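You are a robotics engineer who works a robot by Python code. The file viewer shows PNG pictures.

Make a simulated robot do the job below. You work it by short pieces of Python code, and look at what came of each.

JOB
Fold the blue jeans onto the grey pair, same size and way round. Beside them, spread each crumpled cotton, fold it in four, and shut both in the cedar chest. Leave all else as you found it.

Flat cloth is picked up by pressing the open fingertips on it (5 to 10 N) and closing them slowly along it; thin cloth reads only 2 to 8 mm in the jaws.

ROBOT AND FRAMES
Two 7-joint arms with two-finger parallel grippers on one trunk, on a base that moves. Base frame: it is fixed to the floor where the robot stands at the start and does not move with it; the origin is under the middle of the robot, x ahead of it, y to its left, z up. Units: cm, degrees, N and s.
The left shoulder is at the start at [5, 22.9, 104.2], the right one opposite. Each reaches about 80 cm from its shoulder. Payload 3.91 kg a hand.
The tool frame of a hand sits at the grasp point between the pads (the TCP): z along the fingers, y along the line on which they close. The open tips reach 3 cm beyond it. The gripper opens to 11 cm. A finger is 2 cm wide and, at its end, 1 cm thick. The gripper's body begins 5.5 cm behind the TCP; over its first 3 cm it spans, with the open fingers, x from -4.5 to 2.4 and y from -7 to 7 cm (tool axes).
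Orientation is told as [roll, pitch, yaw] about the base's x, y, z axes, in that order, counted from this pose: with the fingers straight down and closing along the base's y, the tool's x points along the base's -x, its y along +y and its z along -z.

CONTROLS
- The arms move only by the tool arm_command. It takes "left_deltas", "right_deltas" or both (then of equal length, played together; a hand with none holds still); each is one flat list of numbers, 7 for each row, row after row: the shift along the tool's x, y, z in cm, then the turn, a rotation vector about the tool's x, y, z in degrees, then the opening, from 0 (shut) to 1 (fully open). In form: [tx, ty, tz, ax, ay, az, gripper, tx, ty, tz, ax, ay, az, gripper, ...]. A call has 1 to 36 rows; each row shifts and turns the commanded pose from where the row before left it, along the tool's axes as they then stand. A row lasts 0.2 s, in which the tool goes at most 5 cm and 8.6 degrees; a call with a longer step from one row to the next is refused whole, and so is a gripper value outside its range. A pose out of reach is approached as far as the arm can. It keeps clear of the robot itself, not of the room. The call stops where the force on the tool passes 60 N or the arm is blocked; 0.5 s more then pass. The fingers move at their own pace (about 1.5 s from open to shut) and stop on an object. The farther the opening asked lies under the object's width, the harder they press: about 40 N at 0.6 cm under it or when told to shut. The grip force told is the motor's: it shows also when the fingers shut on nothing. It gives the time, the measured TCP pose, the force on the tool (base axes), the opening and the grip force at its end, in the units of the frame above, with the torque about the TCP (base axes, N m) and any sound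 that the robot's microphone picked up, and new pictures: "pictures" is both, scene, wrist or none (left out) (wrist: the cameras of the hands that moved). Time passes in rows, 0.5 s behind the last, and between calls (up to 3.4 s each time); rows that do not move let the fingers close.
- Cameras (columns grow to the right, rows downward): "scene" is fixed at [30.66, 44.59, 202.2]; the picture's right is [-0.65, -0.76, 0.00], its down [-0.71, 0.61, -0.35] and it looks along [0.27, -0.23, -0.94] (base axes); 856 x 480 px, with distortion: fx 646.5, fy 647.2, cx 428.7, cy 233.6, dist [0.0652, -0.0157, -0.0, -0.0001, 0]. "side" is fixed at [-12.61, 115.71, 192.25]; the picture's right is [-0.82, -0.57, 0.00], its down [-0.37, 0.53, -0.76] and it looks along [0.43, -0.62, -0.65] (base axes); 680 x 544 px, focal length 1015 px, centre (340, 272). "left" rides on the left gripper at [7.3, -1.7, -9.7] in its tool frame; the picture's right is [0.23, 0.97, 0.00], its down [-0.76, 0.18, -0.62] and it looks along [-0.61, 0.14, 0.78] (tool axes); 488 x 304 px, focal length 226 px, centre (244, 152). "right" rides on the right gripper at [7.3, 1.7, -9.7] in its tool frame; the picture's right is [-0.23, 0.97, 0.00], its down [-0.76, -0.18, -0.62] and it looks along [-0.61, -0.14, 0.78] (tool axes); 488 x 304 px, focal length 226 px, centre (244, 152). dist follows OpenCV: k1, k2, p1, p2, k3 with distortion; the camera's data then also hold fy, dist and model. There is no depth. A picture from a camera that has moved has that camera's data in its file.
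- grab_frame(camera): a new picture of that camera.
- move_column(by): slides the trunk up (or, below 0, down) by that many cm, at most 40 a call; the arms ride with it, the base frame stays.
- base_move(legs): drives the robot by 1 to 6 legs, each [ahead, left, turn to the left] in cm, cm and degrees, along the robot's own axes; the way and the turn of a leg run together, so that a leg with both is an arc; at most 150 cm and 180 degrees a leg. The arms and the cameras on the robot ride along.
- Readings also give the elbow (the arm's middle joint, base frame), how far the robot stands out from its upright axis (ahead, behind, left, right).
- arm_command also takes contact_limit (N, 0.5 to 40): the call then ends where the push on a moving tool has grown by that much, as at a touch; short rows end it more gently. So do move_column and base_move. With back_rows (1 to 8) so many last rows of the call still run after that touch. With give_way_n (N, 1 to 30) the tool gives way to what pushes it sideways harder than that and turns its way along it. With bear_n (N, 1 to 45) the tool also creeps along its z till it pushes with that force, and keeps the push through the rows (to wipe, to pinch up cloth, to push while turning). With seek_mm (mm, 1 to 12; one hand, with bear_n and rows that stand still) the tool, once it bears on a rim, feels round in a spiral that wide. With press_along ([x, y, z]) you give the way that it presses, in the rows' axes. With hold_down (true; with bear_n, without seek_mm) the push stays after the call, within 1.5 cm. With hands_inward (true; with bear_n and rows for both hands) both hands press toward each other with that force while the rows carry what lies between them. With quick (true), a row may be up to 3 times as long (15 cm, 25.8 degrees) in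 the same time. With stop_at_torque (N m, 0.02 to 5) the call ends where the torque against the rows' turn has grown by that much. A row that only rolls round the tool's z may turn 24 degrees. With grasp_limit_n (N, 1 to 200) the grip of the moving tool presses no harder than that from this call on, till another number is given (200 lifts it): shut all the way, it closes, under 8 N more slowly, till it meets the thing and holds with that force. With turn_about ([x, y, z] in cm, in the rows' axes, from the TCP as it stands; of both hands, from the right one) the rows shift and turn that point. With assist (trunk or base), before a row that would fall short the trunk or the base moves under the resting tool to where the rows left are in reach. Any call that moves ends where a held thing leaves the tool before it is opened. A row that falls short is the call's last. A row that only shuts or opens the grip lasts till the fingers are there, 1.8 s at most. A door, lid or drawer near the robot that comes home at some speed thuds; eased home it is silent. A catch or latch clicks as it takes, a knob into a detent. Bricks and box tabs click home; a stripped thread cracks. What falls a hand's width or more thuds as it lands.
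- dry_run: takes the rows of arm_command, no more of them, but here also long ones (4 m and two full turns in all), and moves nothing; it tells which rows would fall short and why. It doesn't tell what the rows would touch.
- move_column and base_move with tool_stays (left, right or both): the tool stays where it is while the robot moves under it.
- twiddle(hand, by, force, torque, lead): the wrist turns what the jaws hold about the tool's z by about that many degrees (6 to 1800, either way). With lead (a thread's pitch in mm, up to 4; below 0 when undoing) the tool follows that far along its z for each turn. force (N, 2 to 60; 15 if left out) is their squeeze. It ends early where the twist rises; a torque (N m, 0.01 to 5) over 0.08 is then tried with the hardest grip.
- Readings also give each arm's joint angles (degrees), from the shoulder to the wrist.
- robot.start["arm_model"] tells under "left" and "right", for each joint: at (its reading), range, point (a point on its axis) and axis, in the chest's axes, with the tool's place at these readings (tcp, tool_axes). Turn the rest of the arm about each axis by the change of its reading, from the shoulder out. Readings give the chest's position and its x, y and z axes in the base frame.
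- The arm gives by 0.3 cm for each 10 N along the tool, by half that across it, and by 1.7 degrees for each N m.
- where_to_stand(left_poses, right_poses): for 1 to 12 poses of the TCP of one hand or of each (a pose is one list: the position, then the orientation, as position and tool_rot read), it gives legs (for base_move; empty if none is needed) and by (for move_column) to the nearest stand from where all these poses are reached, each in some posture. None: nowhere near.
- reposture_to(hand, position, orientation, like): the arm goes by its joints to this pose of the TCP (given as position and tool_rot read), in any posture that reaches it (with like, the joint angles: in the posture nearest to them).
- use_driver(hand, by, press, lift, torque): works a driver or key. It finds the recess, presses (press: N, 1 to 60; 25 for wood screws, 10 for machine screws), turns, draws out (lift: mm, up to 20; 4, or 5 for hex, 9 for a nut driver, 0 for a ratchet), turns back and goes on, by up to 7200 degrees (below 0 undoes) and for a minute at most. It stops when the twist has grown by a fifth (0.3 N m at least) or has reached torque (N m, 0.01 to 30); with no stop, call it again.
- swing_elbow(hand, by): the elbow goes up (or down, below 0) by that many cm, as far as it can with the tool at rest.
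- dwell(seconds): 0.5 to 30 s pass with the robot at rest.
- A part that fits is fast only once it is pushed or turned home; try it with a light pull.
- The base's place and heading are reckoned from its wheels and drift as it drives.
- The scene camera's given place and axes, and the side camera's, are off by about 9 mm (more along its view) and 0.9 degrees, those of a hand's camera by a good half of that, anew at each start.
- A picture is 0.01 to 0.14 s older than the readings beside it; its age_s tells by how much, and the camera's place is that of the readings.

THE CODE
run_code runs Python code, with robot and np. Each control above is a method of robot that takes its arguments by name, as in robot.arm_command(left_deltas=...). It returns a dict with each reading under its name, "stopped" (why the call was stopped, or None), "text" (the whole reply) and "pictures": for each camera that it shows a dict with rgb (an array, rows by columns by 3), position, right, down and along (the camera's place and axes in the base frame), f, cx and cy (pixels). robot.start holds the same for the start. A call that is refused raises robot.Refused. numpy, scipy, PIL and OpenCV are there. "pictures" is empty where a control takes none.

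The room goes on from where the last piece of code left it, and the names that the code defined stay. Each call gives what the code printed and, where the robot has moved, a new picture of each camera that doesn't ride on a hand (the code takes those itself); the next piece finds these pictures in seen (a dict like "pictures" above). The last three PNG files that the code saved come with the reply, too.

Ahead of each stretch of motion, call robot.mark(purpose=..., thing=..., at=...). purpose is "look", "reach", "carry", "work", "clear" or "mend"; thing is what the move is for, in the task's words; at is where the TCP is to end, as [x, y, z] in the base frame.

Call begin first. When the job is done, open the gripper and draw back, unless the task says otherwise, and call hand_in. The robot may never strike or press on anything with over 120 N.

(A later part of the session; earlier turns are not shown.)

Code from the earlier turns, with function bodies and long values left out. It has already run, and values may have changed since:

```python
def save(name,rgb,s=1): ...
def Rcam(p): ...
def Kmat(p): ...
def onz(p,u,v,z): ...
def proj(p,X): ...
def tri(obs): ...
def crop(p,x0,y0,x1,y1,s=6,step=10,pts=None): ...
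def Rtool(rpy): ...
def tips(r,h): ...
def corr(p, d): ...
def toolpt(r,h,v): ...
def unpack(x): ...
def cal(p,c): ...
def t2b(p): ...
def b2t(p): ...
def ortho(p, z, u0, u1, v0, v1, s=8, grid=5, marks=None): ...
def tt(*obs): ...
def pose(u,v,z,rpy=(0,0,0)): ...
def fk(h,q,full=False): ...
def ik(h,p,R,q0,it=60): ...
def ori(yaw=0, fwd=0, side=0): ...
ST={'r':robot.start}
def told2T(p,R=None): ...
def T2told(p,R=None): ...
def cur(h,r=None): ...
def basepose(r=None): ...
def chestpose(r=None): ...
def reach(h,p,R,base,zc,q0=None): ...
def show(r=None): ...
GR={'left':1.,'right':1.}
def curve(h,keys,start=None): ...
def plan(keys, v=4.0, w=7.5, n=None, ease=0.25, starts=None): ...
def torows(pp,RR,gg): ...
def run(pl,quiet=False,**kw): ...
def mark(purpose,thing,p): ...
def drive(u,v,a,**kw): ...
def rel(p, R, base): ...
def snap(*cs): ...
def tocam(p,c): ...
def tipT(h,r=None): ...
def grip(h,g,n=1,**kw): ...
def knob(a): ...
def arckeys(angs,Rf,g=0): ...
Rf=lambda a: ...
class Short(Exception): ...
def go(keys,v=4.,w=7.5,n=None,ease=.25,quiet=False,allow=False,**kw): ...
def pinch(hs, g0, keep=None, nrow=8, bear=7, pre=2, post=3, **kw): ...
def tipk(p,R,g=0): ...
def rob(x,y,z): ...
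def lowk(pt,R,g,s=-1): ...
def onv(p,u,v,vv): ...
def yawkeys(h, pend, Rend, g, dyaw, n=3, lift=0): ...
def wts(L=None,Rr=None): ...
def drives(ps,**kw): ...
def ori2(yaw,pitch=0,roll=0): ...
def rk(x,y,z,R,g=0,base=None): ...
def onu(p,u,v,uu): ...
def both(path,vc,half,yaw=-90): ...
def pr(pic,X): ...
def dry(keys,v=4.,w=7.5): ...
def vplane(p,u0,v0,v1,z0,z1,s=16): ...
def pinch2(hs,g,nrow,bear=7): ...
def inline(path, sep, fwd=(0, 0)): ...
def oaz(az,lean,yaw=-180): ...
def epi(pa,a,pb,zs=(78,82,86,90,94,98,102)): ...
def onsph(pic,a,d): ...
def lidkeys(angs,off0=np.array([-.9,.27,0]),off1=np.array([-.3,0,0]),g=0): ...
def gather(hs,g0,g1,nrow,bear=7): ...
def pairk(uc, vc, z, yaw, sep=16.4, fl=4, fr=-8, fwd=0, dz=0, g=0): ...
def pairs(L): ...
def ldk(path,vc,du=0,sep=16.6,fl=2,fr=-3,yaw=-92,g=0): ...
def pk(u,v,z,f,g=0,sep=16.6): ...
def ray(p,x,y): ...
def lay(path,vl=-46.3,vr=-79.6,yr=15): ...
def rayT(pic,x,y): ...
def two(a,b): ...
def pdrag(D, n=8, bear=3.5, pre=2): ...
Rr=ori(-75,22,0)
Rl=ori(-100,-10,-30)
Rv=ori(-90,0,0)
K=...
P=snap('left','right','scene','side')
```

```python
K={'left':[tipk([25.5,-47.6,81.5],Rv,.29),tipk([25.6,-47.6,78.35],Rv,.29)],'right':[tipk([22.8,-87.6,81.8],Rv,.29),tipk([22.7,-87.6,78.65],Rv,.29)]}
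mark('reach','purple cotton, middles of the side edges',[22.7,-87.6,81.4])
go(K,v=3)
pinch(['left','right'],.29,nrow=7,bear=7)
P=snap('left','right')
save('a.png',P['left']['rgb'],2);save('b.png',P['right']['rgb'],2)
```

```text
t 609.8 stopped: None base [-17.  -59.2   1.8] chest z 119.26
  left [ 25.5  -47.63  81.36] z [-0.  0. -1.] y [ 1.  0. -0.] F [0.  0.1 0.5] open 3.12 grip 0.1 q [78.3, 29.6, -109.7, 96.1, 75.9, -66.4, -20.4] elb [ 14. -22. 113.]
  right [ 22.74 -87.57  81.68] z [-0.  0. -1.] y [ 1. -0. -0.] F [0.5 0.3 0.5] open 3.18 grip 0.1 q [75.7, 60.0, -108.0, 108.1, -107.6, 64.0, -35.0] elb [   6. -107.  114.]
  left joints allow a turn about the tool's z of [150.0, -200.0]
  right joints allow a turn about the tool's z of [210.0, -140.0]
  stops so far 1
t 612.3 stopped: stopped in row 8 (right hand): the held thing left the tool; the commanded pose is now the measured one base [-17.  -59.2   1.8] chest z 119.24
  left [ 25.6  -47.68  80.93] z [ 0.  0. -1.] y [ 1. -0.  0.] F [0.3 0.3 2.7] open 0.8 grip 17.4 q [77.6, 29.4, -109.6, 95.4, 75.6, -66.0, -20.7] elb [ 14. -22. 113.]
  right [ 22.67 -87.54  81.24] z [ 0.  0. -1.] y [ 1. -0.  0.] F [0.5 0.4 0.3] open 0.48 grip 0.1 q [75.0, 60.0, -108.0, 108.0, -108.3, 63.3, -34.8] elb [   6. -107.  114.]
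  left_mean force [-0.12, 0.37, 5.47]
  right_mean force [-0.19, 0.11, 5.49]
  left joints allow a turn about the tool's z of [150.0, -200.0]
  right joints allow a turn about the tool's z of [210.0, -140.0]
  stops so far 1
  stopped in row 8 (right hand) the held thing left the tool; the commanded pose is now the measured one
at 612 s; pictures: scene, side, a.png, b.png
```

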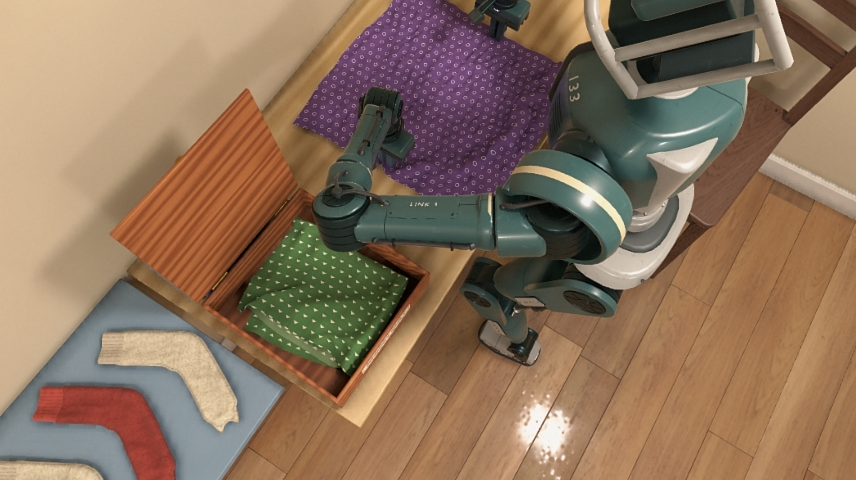

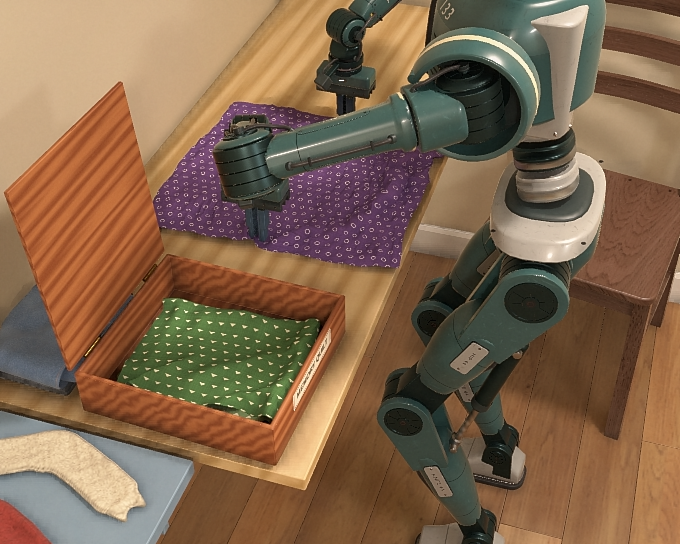

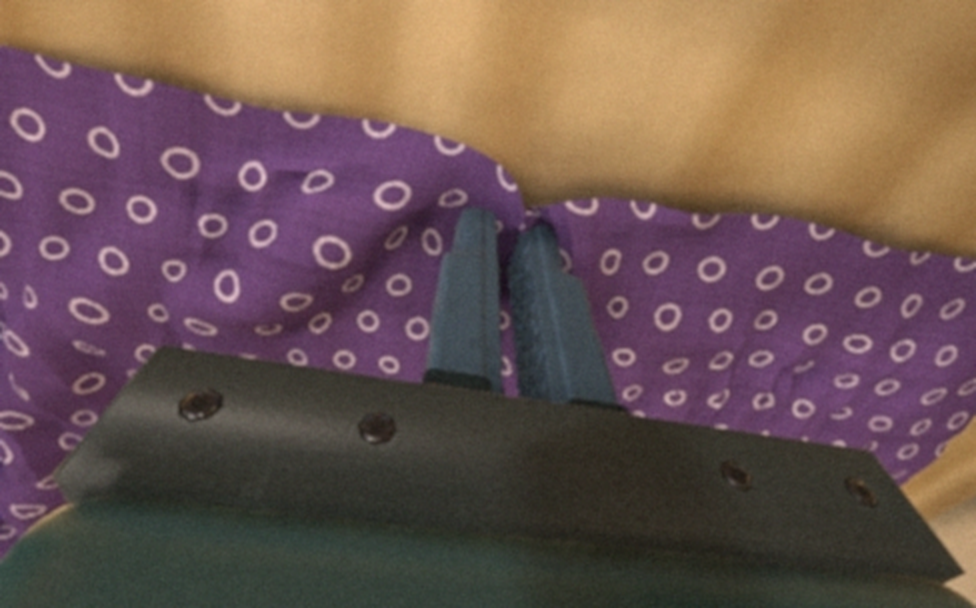

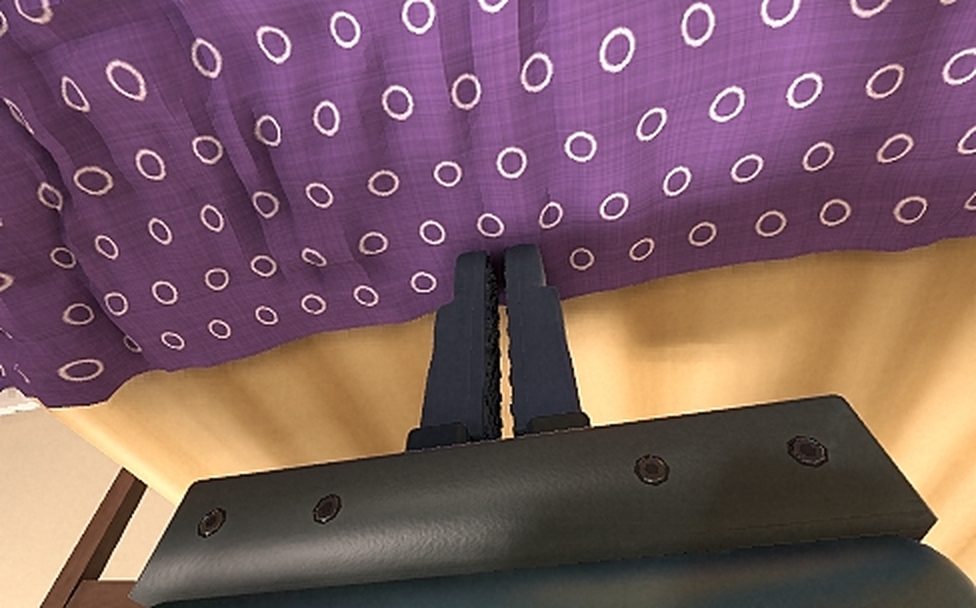

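```python
mark('mend','purple cotton, pinch the right edge again',[22.7,-87.6,81.4])
r=robot.arm_command(left_deltas=[0,0,0,0,0,0,0]*2+[0,0,-.1,0,0,0,0]+[0,0,0,0,0,0,0]*2,
  right_deltas=[0,0,-.8,0,0,0,.05, 0,0,0,0,0,0,.2, 0,0,0,0,0,0,.44, 0,0,0,0,0,0,.44, 0,0,.5,0,0,0,.44]);ST['r']=r;GR['left']=0;GR['right']=.44;show()
P=snap('left','right')
save('a.png',P['left']['rgb'],2);save('b.png',P['right']['rgb'],2)
```

```text
t 614.0 stopped: None base [-17.  -59.2   1.8] chest z 119.26
  left [ 25.59 -47.7   80.97] z [ 0.  0. -1.] y [ 1. -0.  0.] F [0.1 0.1 1.1] open 0.16 grip 39.9 q [77.6, 29.4, -109.6, 95.5, 75.5, -66.1, -20.6] elb [ 14. -22. 113.]
  right [ 22.69 -87.54  81.46] z [ 0.  0. -1.] y [ 1. -0.  0.] F [0.5 0.4 0.4] open 4.88 grip 0.2 q [75.1, 60.1, -107.7, 108.2, -108.3, 63.6, -34.8] elb [   6. -107.  114.]
  left joints allow a turn about the tool's z of [150.0, -200.0]
  right joints allow a turn about the tool's z of [210.0, -140.0]
  stops so far 1
at 614 s; pictures: scene, side, a.png, b.png
```

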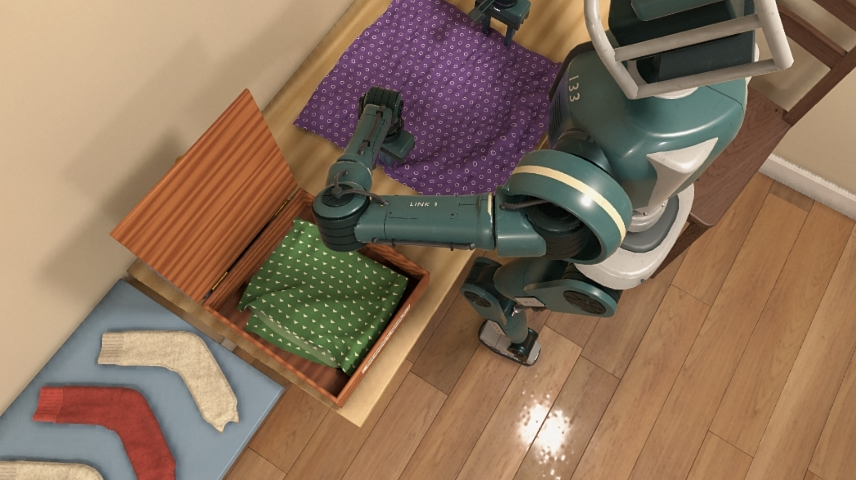

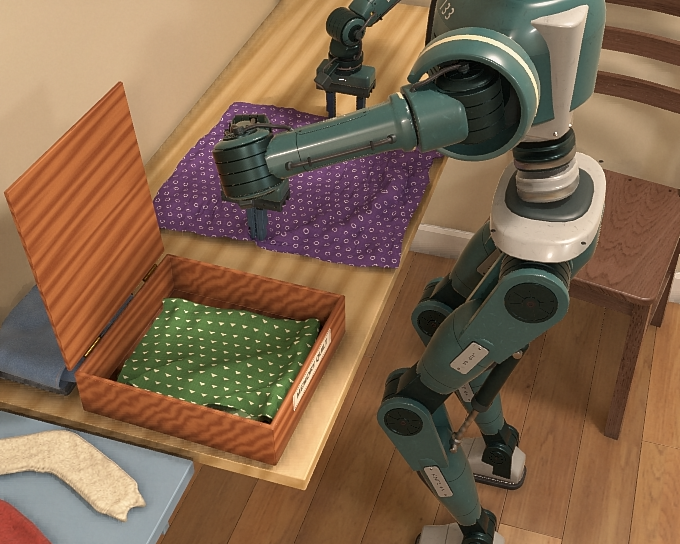

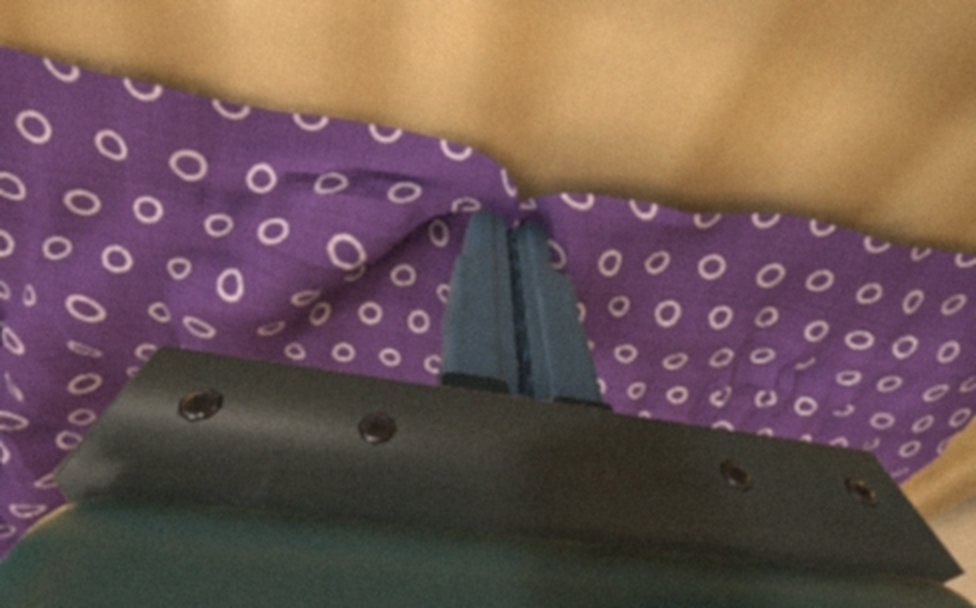

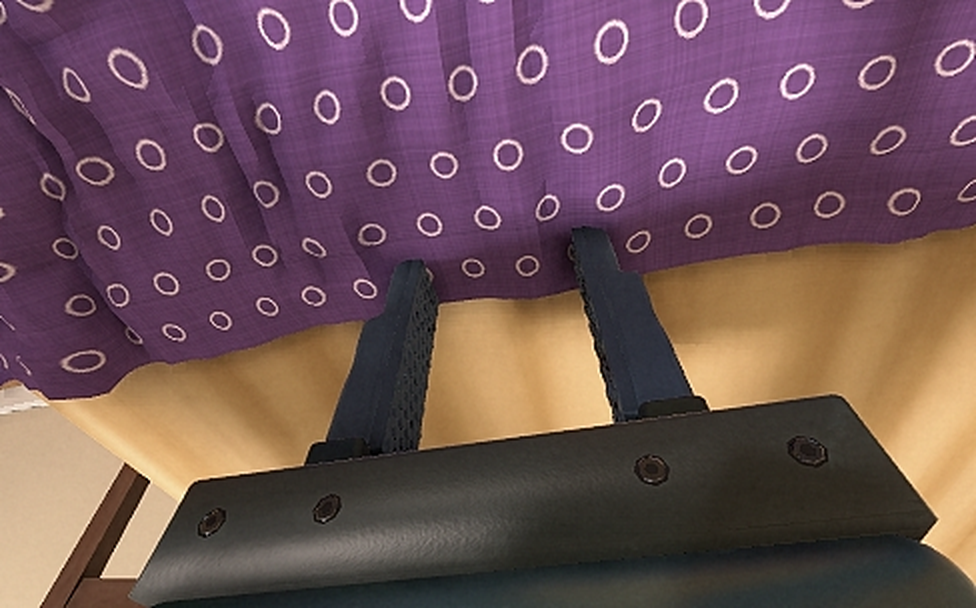

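```python
ortho(P['right'],77.9,2,40,-94,-78,s=26,marks=[(22.7,-87.6)]).save('a.png')
ortho(P['left'],77.9,10,45,-56,-42,s=26,marks=[(25.6,-47.6)]).save('b.png')
```

```text
at 614 s; pictures: a.png, b.png
```

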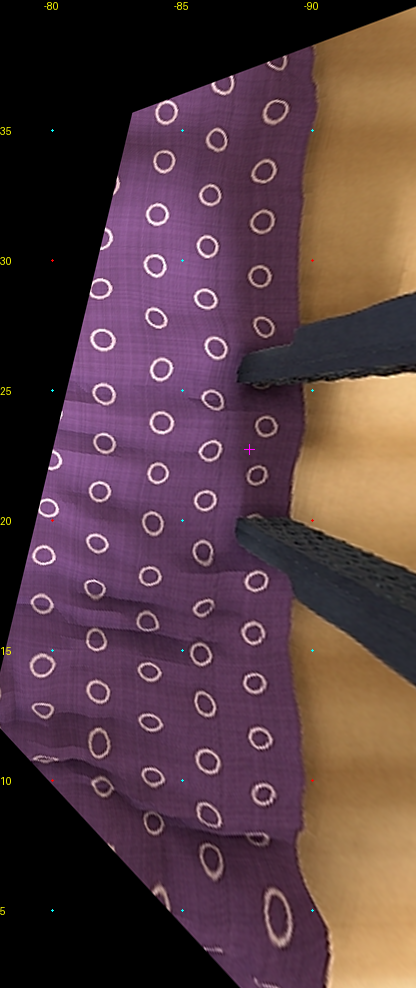

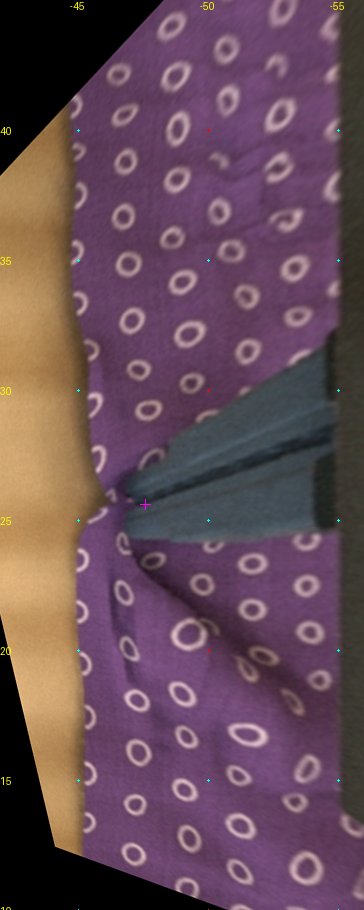

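```python
go({'right':[tipk([23.05,-87.3,78.4],Rv,.44)]},n=1,quiet=True)
gather(['right'],.44,.1,8,bear=7)
P=snap('right')
save('b.png',P['right']['rgb'],2)
```

```text
t 618.3 stopped: None base [-17.  -59.2   1.8] chest z 119.26
  left [ 25.54 -47.67  80.99] z [ 0.  0. -1.] y [ 1. -0.  0.] F [ 0.4 -0.1  1.6] open 0.16 grip 40.1 q [77.6, 29.4, -109.6, 95.5, 75.5, -66.1, -20.6] elb [ 14. -22. 113.]
  right [ 23.11 -87.27  81.22] z [-0.  0. -1.] y [ 1. -0. -0.] F [-1.5  0.9  7.4] open 1.04 grip 3.9 q [74.7, 58.9, -107.4, 106.7, -107.6, 63.8, -35.2] elb [   6. -107.  114.]
  left_mean force [0.3, 0.05, 1.69]
  right_mean force [-0.49, 0.11, 6.58]
  right joints allow a turn about the tool's z of [210.0, -140.0]
  stops so far 1
at 618 s; pictures: scene, side, b.png
```

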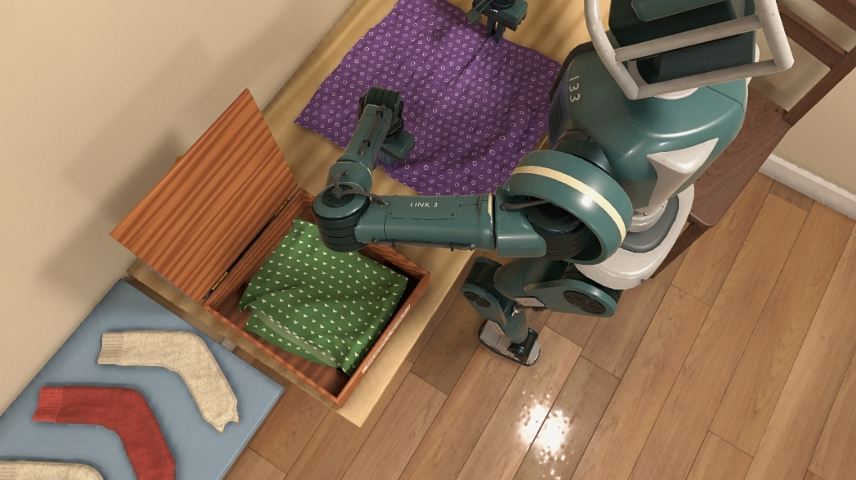

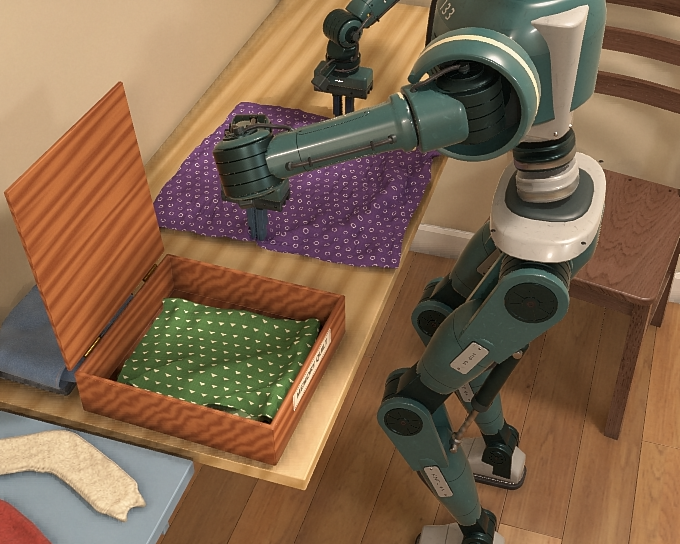

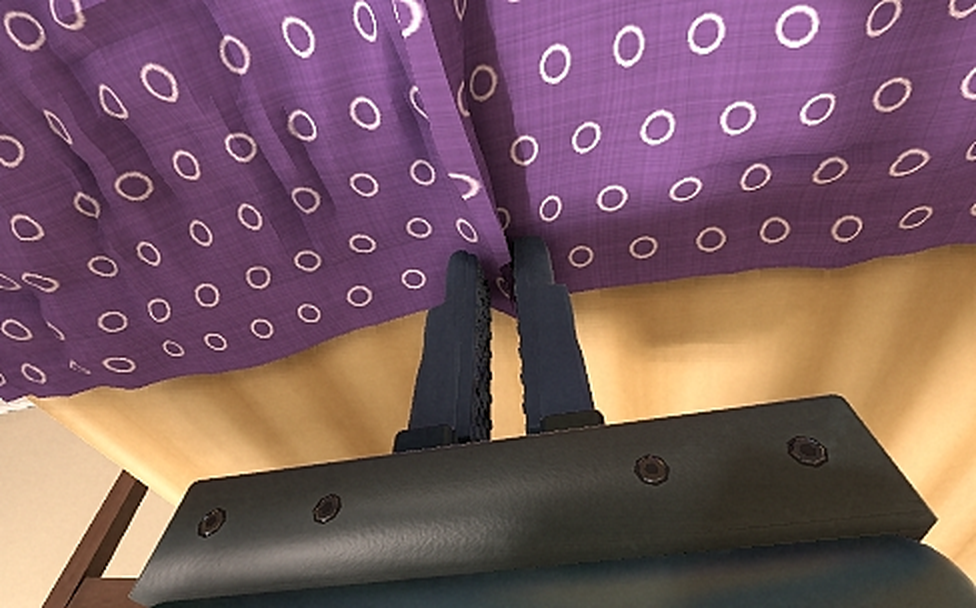

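```python
r=robot.arm_command(right_deltas=[0,0,-.15,0,0,0,.05, 0,0,0,0,0,0,0, 0,0,0,0,0,0,0]);ST['r']=r;GR['right']=0;show()
mark('work','purple cotton, first fold',[24,-87,89])
go({'left':[tipk([25.3,-47.9,86],Rv)],'right':[tipk([23.7,-87.1,86.3],Rv)]},v=2.2)
P=snap('left','right')
save('a.png',P['left']['rgb'],2);save('b.png',P['right']['rgb'],2)
```

```text
t 623.8 stopped: None base [-17.  -59.2   1.8] chest z 119.26
  left [ 25.56 -47.68  80.99] z [ 0.  0. -1.] y [ 1. -0.  0.] F [ 0.2 -0.1  1.9] open 0.16 grip 40.3 q [77.6, 29.4, -109.6, 95.5, 75.5, -66.1, -20.6] elb [ 14. -22. 113.]
  right [ 23.11 -87.27  81.22] z [-0.  0. -1.] y [ 1. -0. -0.] F [-0.4  0.7  3.5] open 0.24 grip 7.4 q [74.7, 58.9, -107.4, 106.8, -107.7, 63.8, -35.1] elb [   6. -107.  114.]
  left_mean force [0.08, 0.03, 1.89]
  right_mean force [-0.54, 0.36, 3.5]
  right joints allow a turn about the tool's z of [210.0, -140.0]
  stops so far 1
t 625.4 stopped: None base [-17.  -59.2   1.8] chest z 119.24
  left [ 25.37 -47.89  89.04] z [ 0.  0. -1.] y [ 1. -0.  0.] F [ 0.3 -0.1  0.2] open 0.16 grip 39.9 q [85.0, 32.8, -104.4, 103.4, 81.7, -74.3, -19.3] elb [ 14. -20. 116.]
  right [ 23.66 -87.08  89.2 ] z [ 0.   -0.01 -1.  ] y [1. 0. 0.] F [0.8 0.7 0.2] open 0.24 grip 6.7 q [82.5, 62.8, -102.2, 113.5, -101.2, 74.4, -35.7] elb [   5. -108.  117.]
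  left joints allow a turn about the tool's z of [150.0, -190.0]
  right joints allow a turn about the tool's z of [210.0, -130.0]
  stops so far 1
at 626 s; pictures: scene, side, a.png, b.png
```

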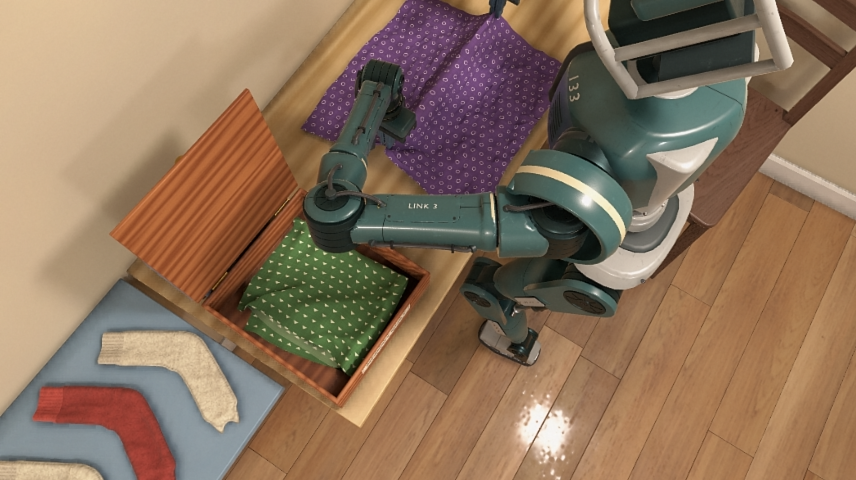

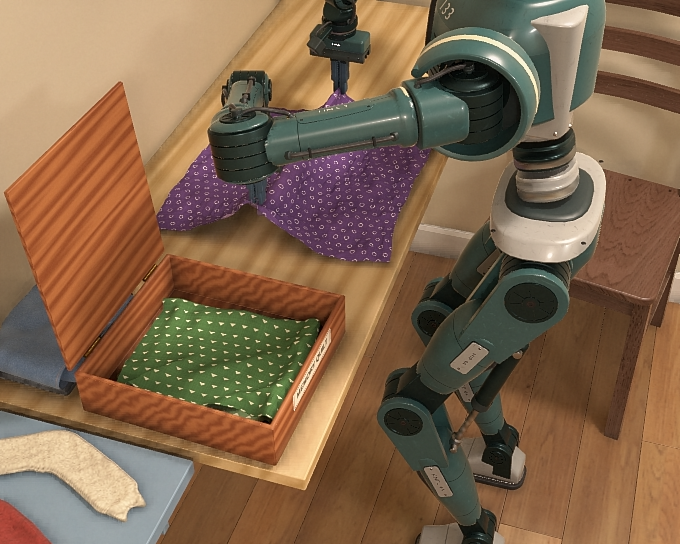

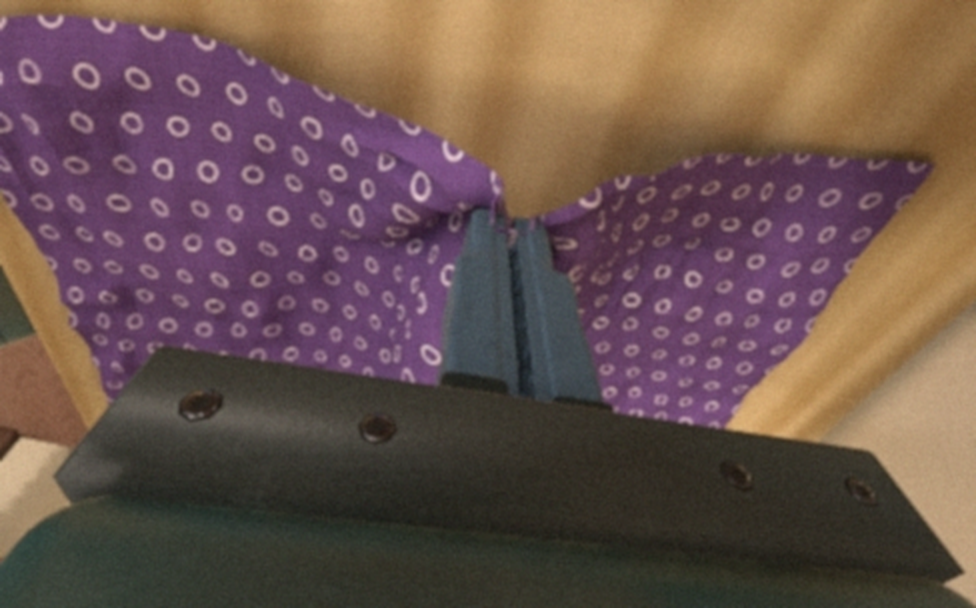

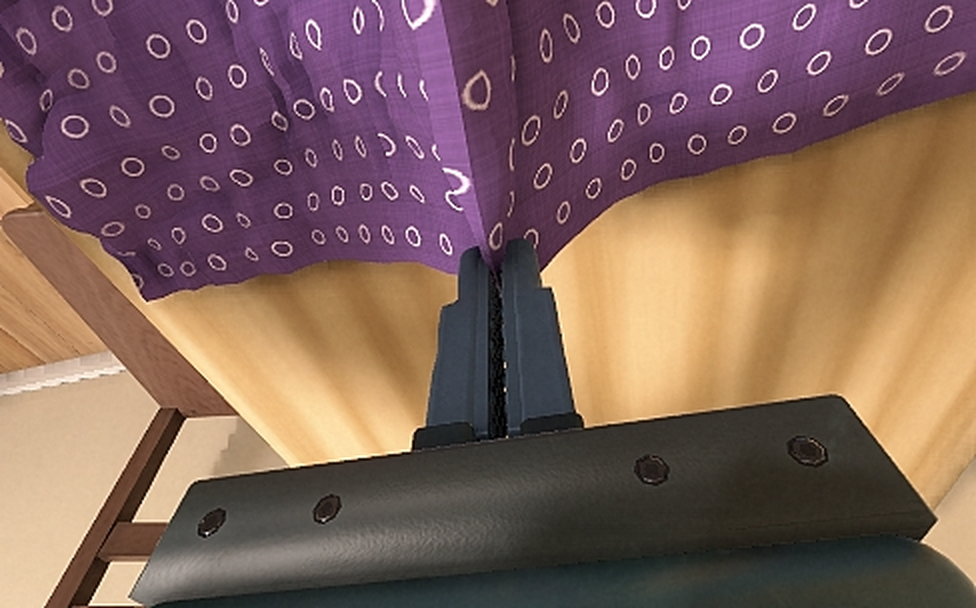

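```python
vc,half=-67.5,19.6
K=both([(25.5,95,7),(29,103,17),(34,105,24),(36.5,104.6,26)],vc,half)
dry(K)
K2=both([(25.5,95,7),(29,103,17),(34,105,24),(36.5,104.6,26),(36.5,102.2,27),(33.3,99.5,26),(28,95,23),(19.5,86.5,17),(14,81,12),(12.3,79.2,10)],vc,half)
d=dry(K2)
assert 'every row' in d['text']
go(K,v=2.6)
P=snap('left','right','scene','side')
save('a.png',P['left']['rgb'],2);save('b.png',P['right']['rgb'],2);crop(P['side'],130,40,420,290,s=4).save('c.png')
```

```text
9 every row is in reach
20 every row is in reach
t 628.7 stopped: None base [-17.  -59.2   1.8] chest z 119.27
  left [ 35.2  -47.92 107.14] z [ 0.43  0.   -0.9 ] y [ 0.9  -0.    0.43] F [0.2 0.2 0.2] open 0.16 grip 40.8 q [102.3, 33.4, -96.4, 102.6, 76.1, -78.7, -20.5] elb [ 13. -20. 125.]
  right [ 35.12 -87.15 107.3 ] z [ 0.44  0.   -0.9 ] y [0.9  0.   0.44] F [0.6 0.7 0. ] open 0.24 grip 7.0 q [98.1, 61.4, -90.6, 109.3, -104.3, 78.0, -39.1] elb [   6. -108.  122.]
  left joints allow a turn about the tool's z of [150.0, -210.0]
  right joints allow a turn about the tool's z of [210.0, -130.0]
  stops so far 1
at 631 s; pictures: scene, side, a.png, b.png, c.png
```

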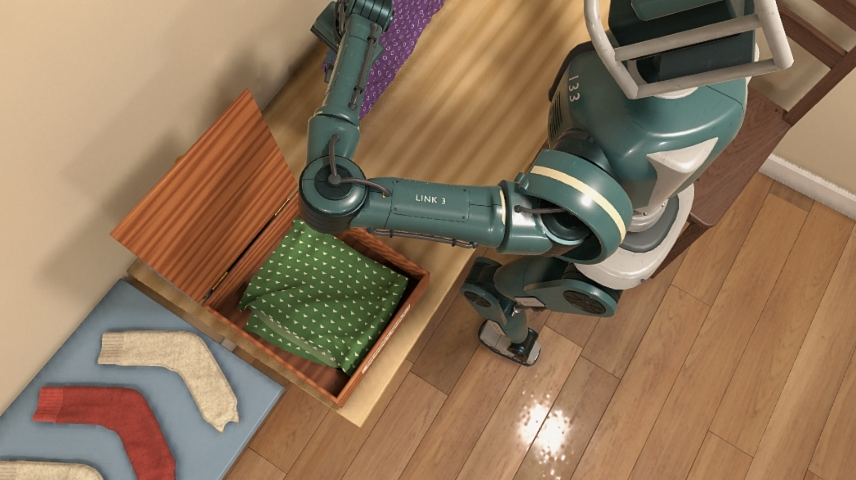

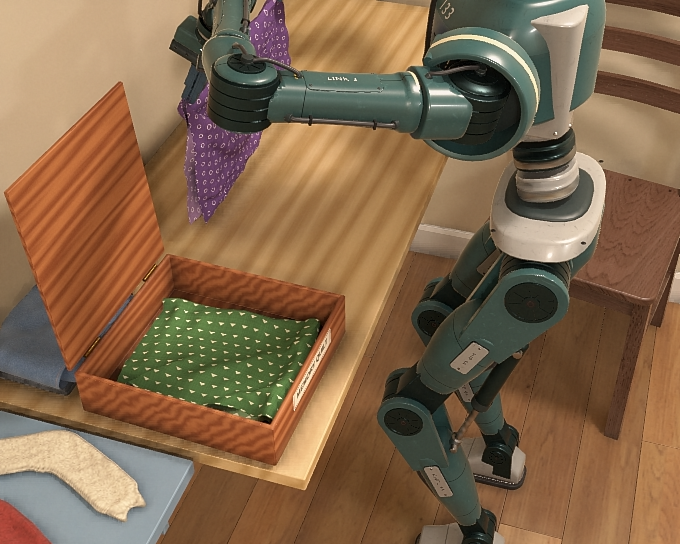

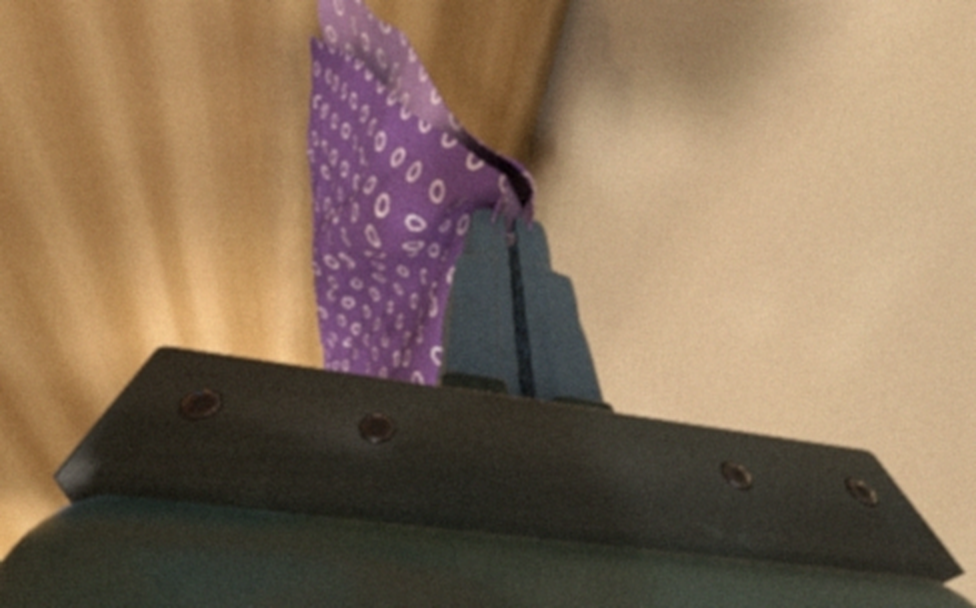

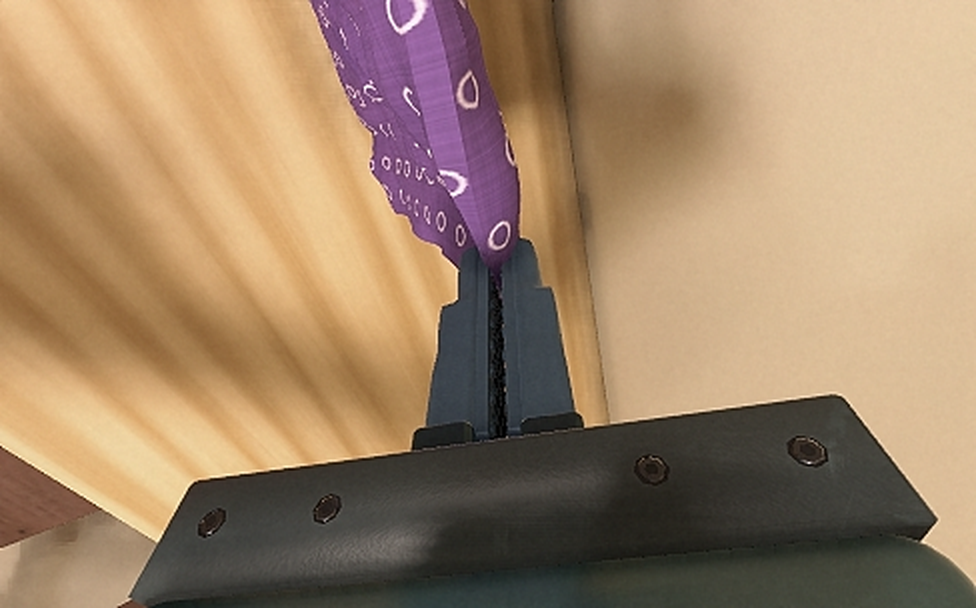

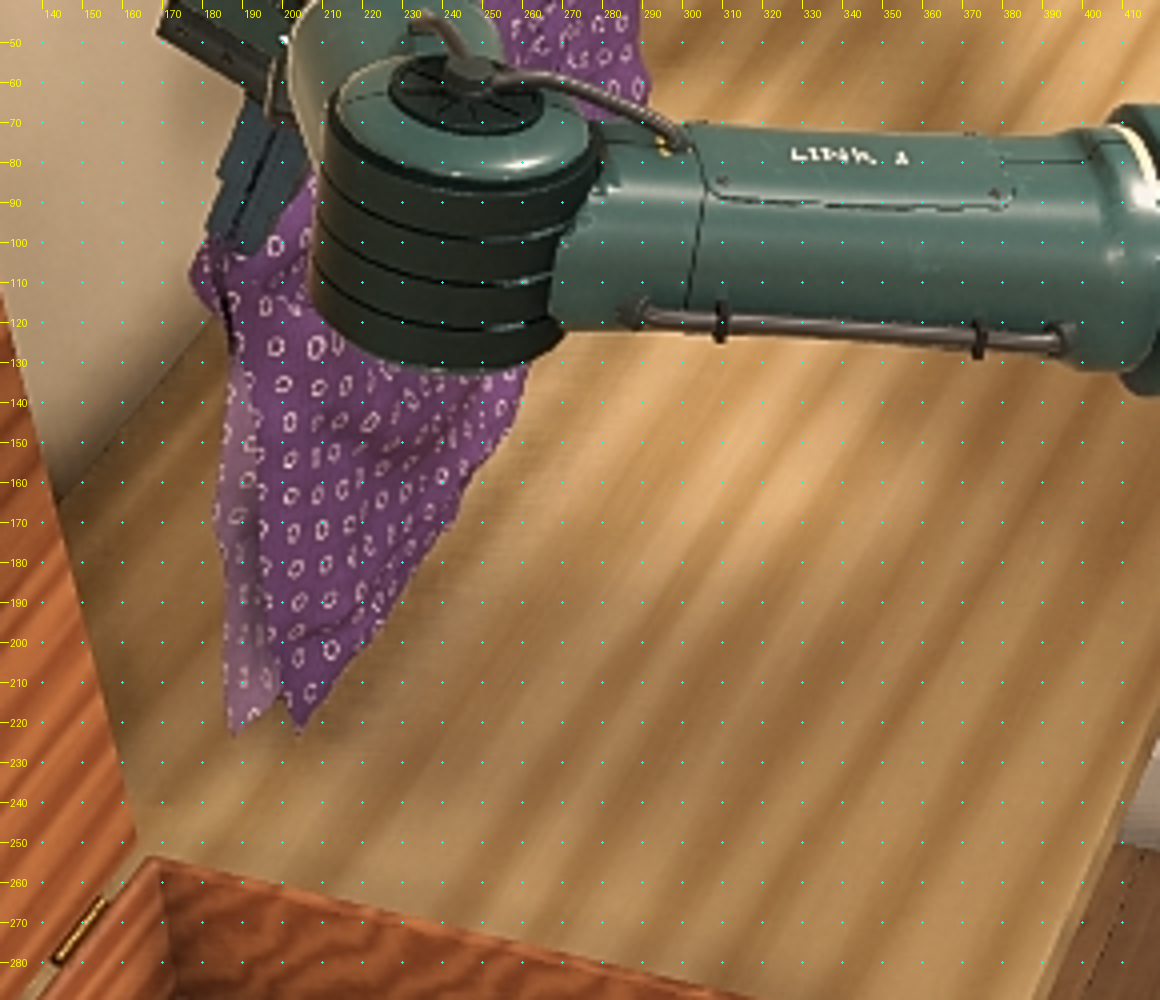

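```python
P=snap('left','right','scene','side')
crop(P['left'],140,0,280,130,s=7).save('a.png');crop(P['side'],170,0,310,240,s=5).save('b.png');crop(P['scene'],310,0,460,130,s=7).save('c.png')
print(tt((P['side'],204,222),(P['left'],155.5,19)))
for z in (78,79,80,81): print(z,b2t(onz(P['side'],204,222,z)).round(1),b2t(onz(P['side'],188,223,z)).round(1),b2t(onz(P['side'],243,168,z)).round(1),b2t(onz(P['side'],260,140,z)).round(1))
```

```text
(array([ 35.4, -47.7,  79.1]), [0.67, 0.67])
78 [ 36.7 -48.7  78. ] [ 39.4 -47.6  78. ] [ 36.4 -66.8  78. ] [ 36.8 -76.9  78. ]
79 [ 36.1 -47.6  79. ] [ 38.7 -46.5  79. ] [ 35.8 -65.4  79. ] [ 36.2 -75.5  79. ]
80 [ 35.5 -46.4  80. ] [ 38.1 -45.3  80. ] [ 35.1 -64.1  80. ] [ 35.6 -74.1  80. ]
81 [ 34.9 -45.3  81. ] [ 37.5 -44.2  81. ] [ 34.5 -62.8  81. ] [ 35.  -72.7  81. ]
at 631 s; pictures: a.png, b.png, c.png
```

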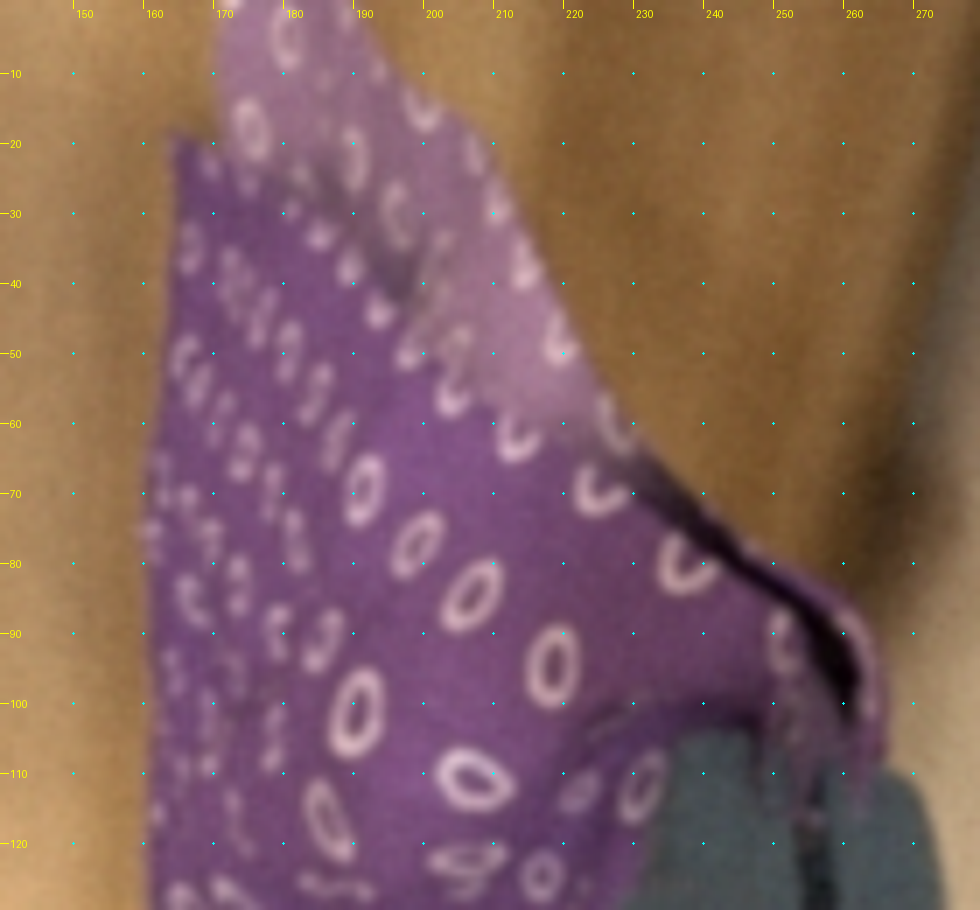

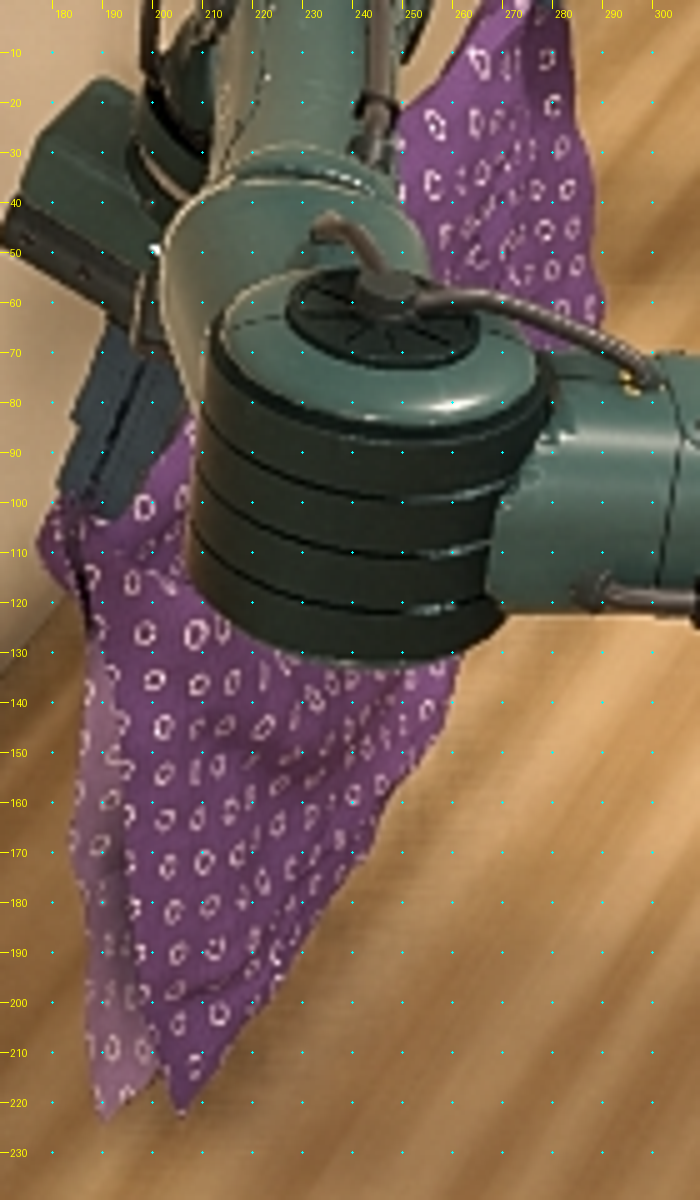

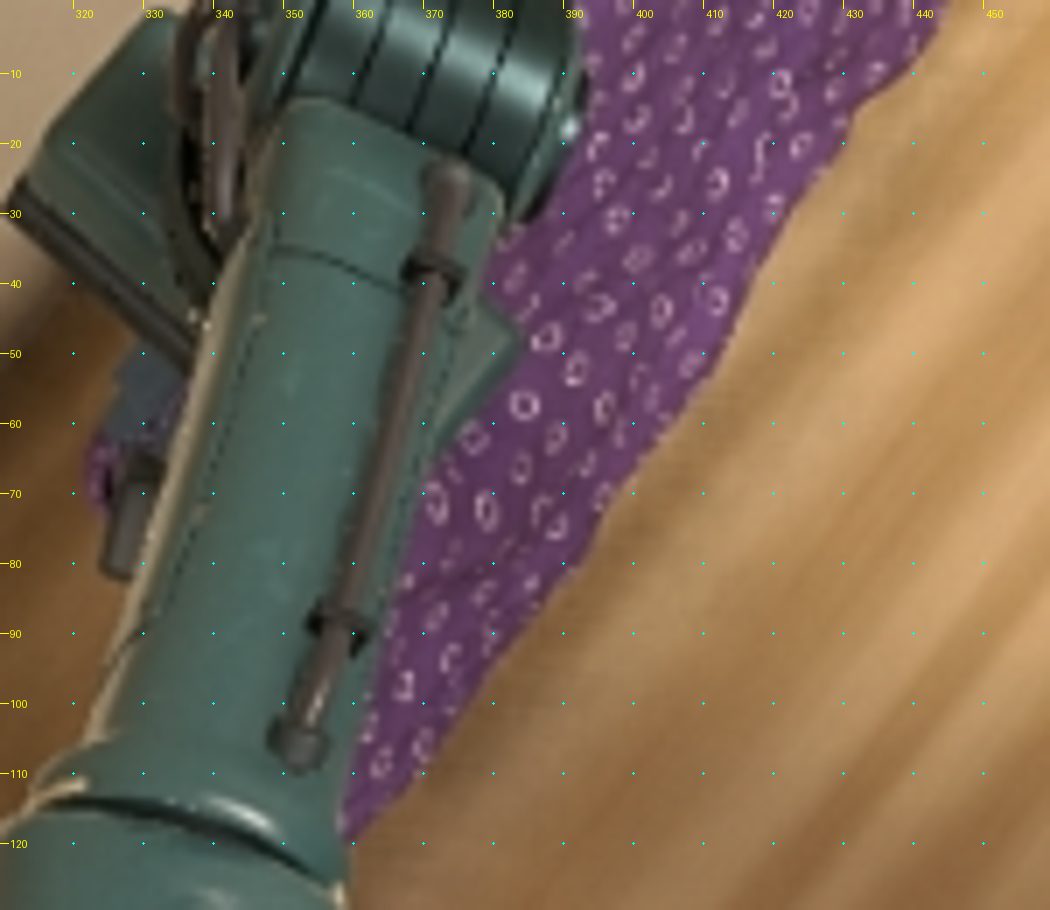

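```python
mark('work','purple cotton, first fold',[10.8,-87.1,82.2])
K=both([(36.8,103.0,26),(35,101.7,26),(32,99.7,25),(25,93.6,21)],vc,half)
go(K,v=1.8)
P=snap('left','right','scene','side')
save('a.png',P['left']['rgb'],2);save('b.png',P['right']['rgb'],2);crop(P['side'],130,40,420,290,s=4).save('c.png')
```

```text
t 633.8 stopped: None base [-17.  -59.2   1.8] chest z 119.21
  left [ 23.95 -47.99  96.45] z [ 0.36 -0.   -0.93] y [0.93 0.   0.36] F [0.2 0.  0.1] open 0.16 grip 40.4 q [94.1, 38.1, -104.9, 124.5, 64.0, -77.0, -0.1] elb [ 12. -18. 120.]
  right [ 23.91 -86.99  96.4 ] z [ 0.36  0.   -0.93] y [0.93 0.   0.36] F [0.7 0.4 0.3] open 0.24 grip 7.2 q [87.8, 73.2, -98.9, 130.7, -116.5, 71.9, -26.1] elb [   0. -111.  118.]
  left joints allow a turn about the tool's z of [190.0, -200.0]
  right joints allow a turn about the tool's z of [200.0, -150.0]
  stops so far 1
at 634 s; pictures: scene, side, a.png, b.png, c.png
```

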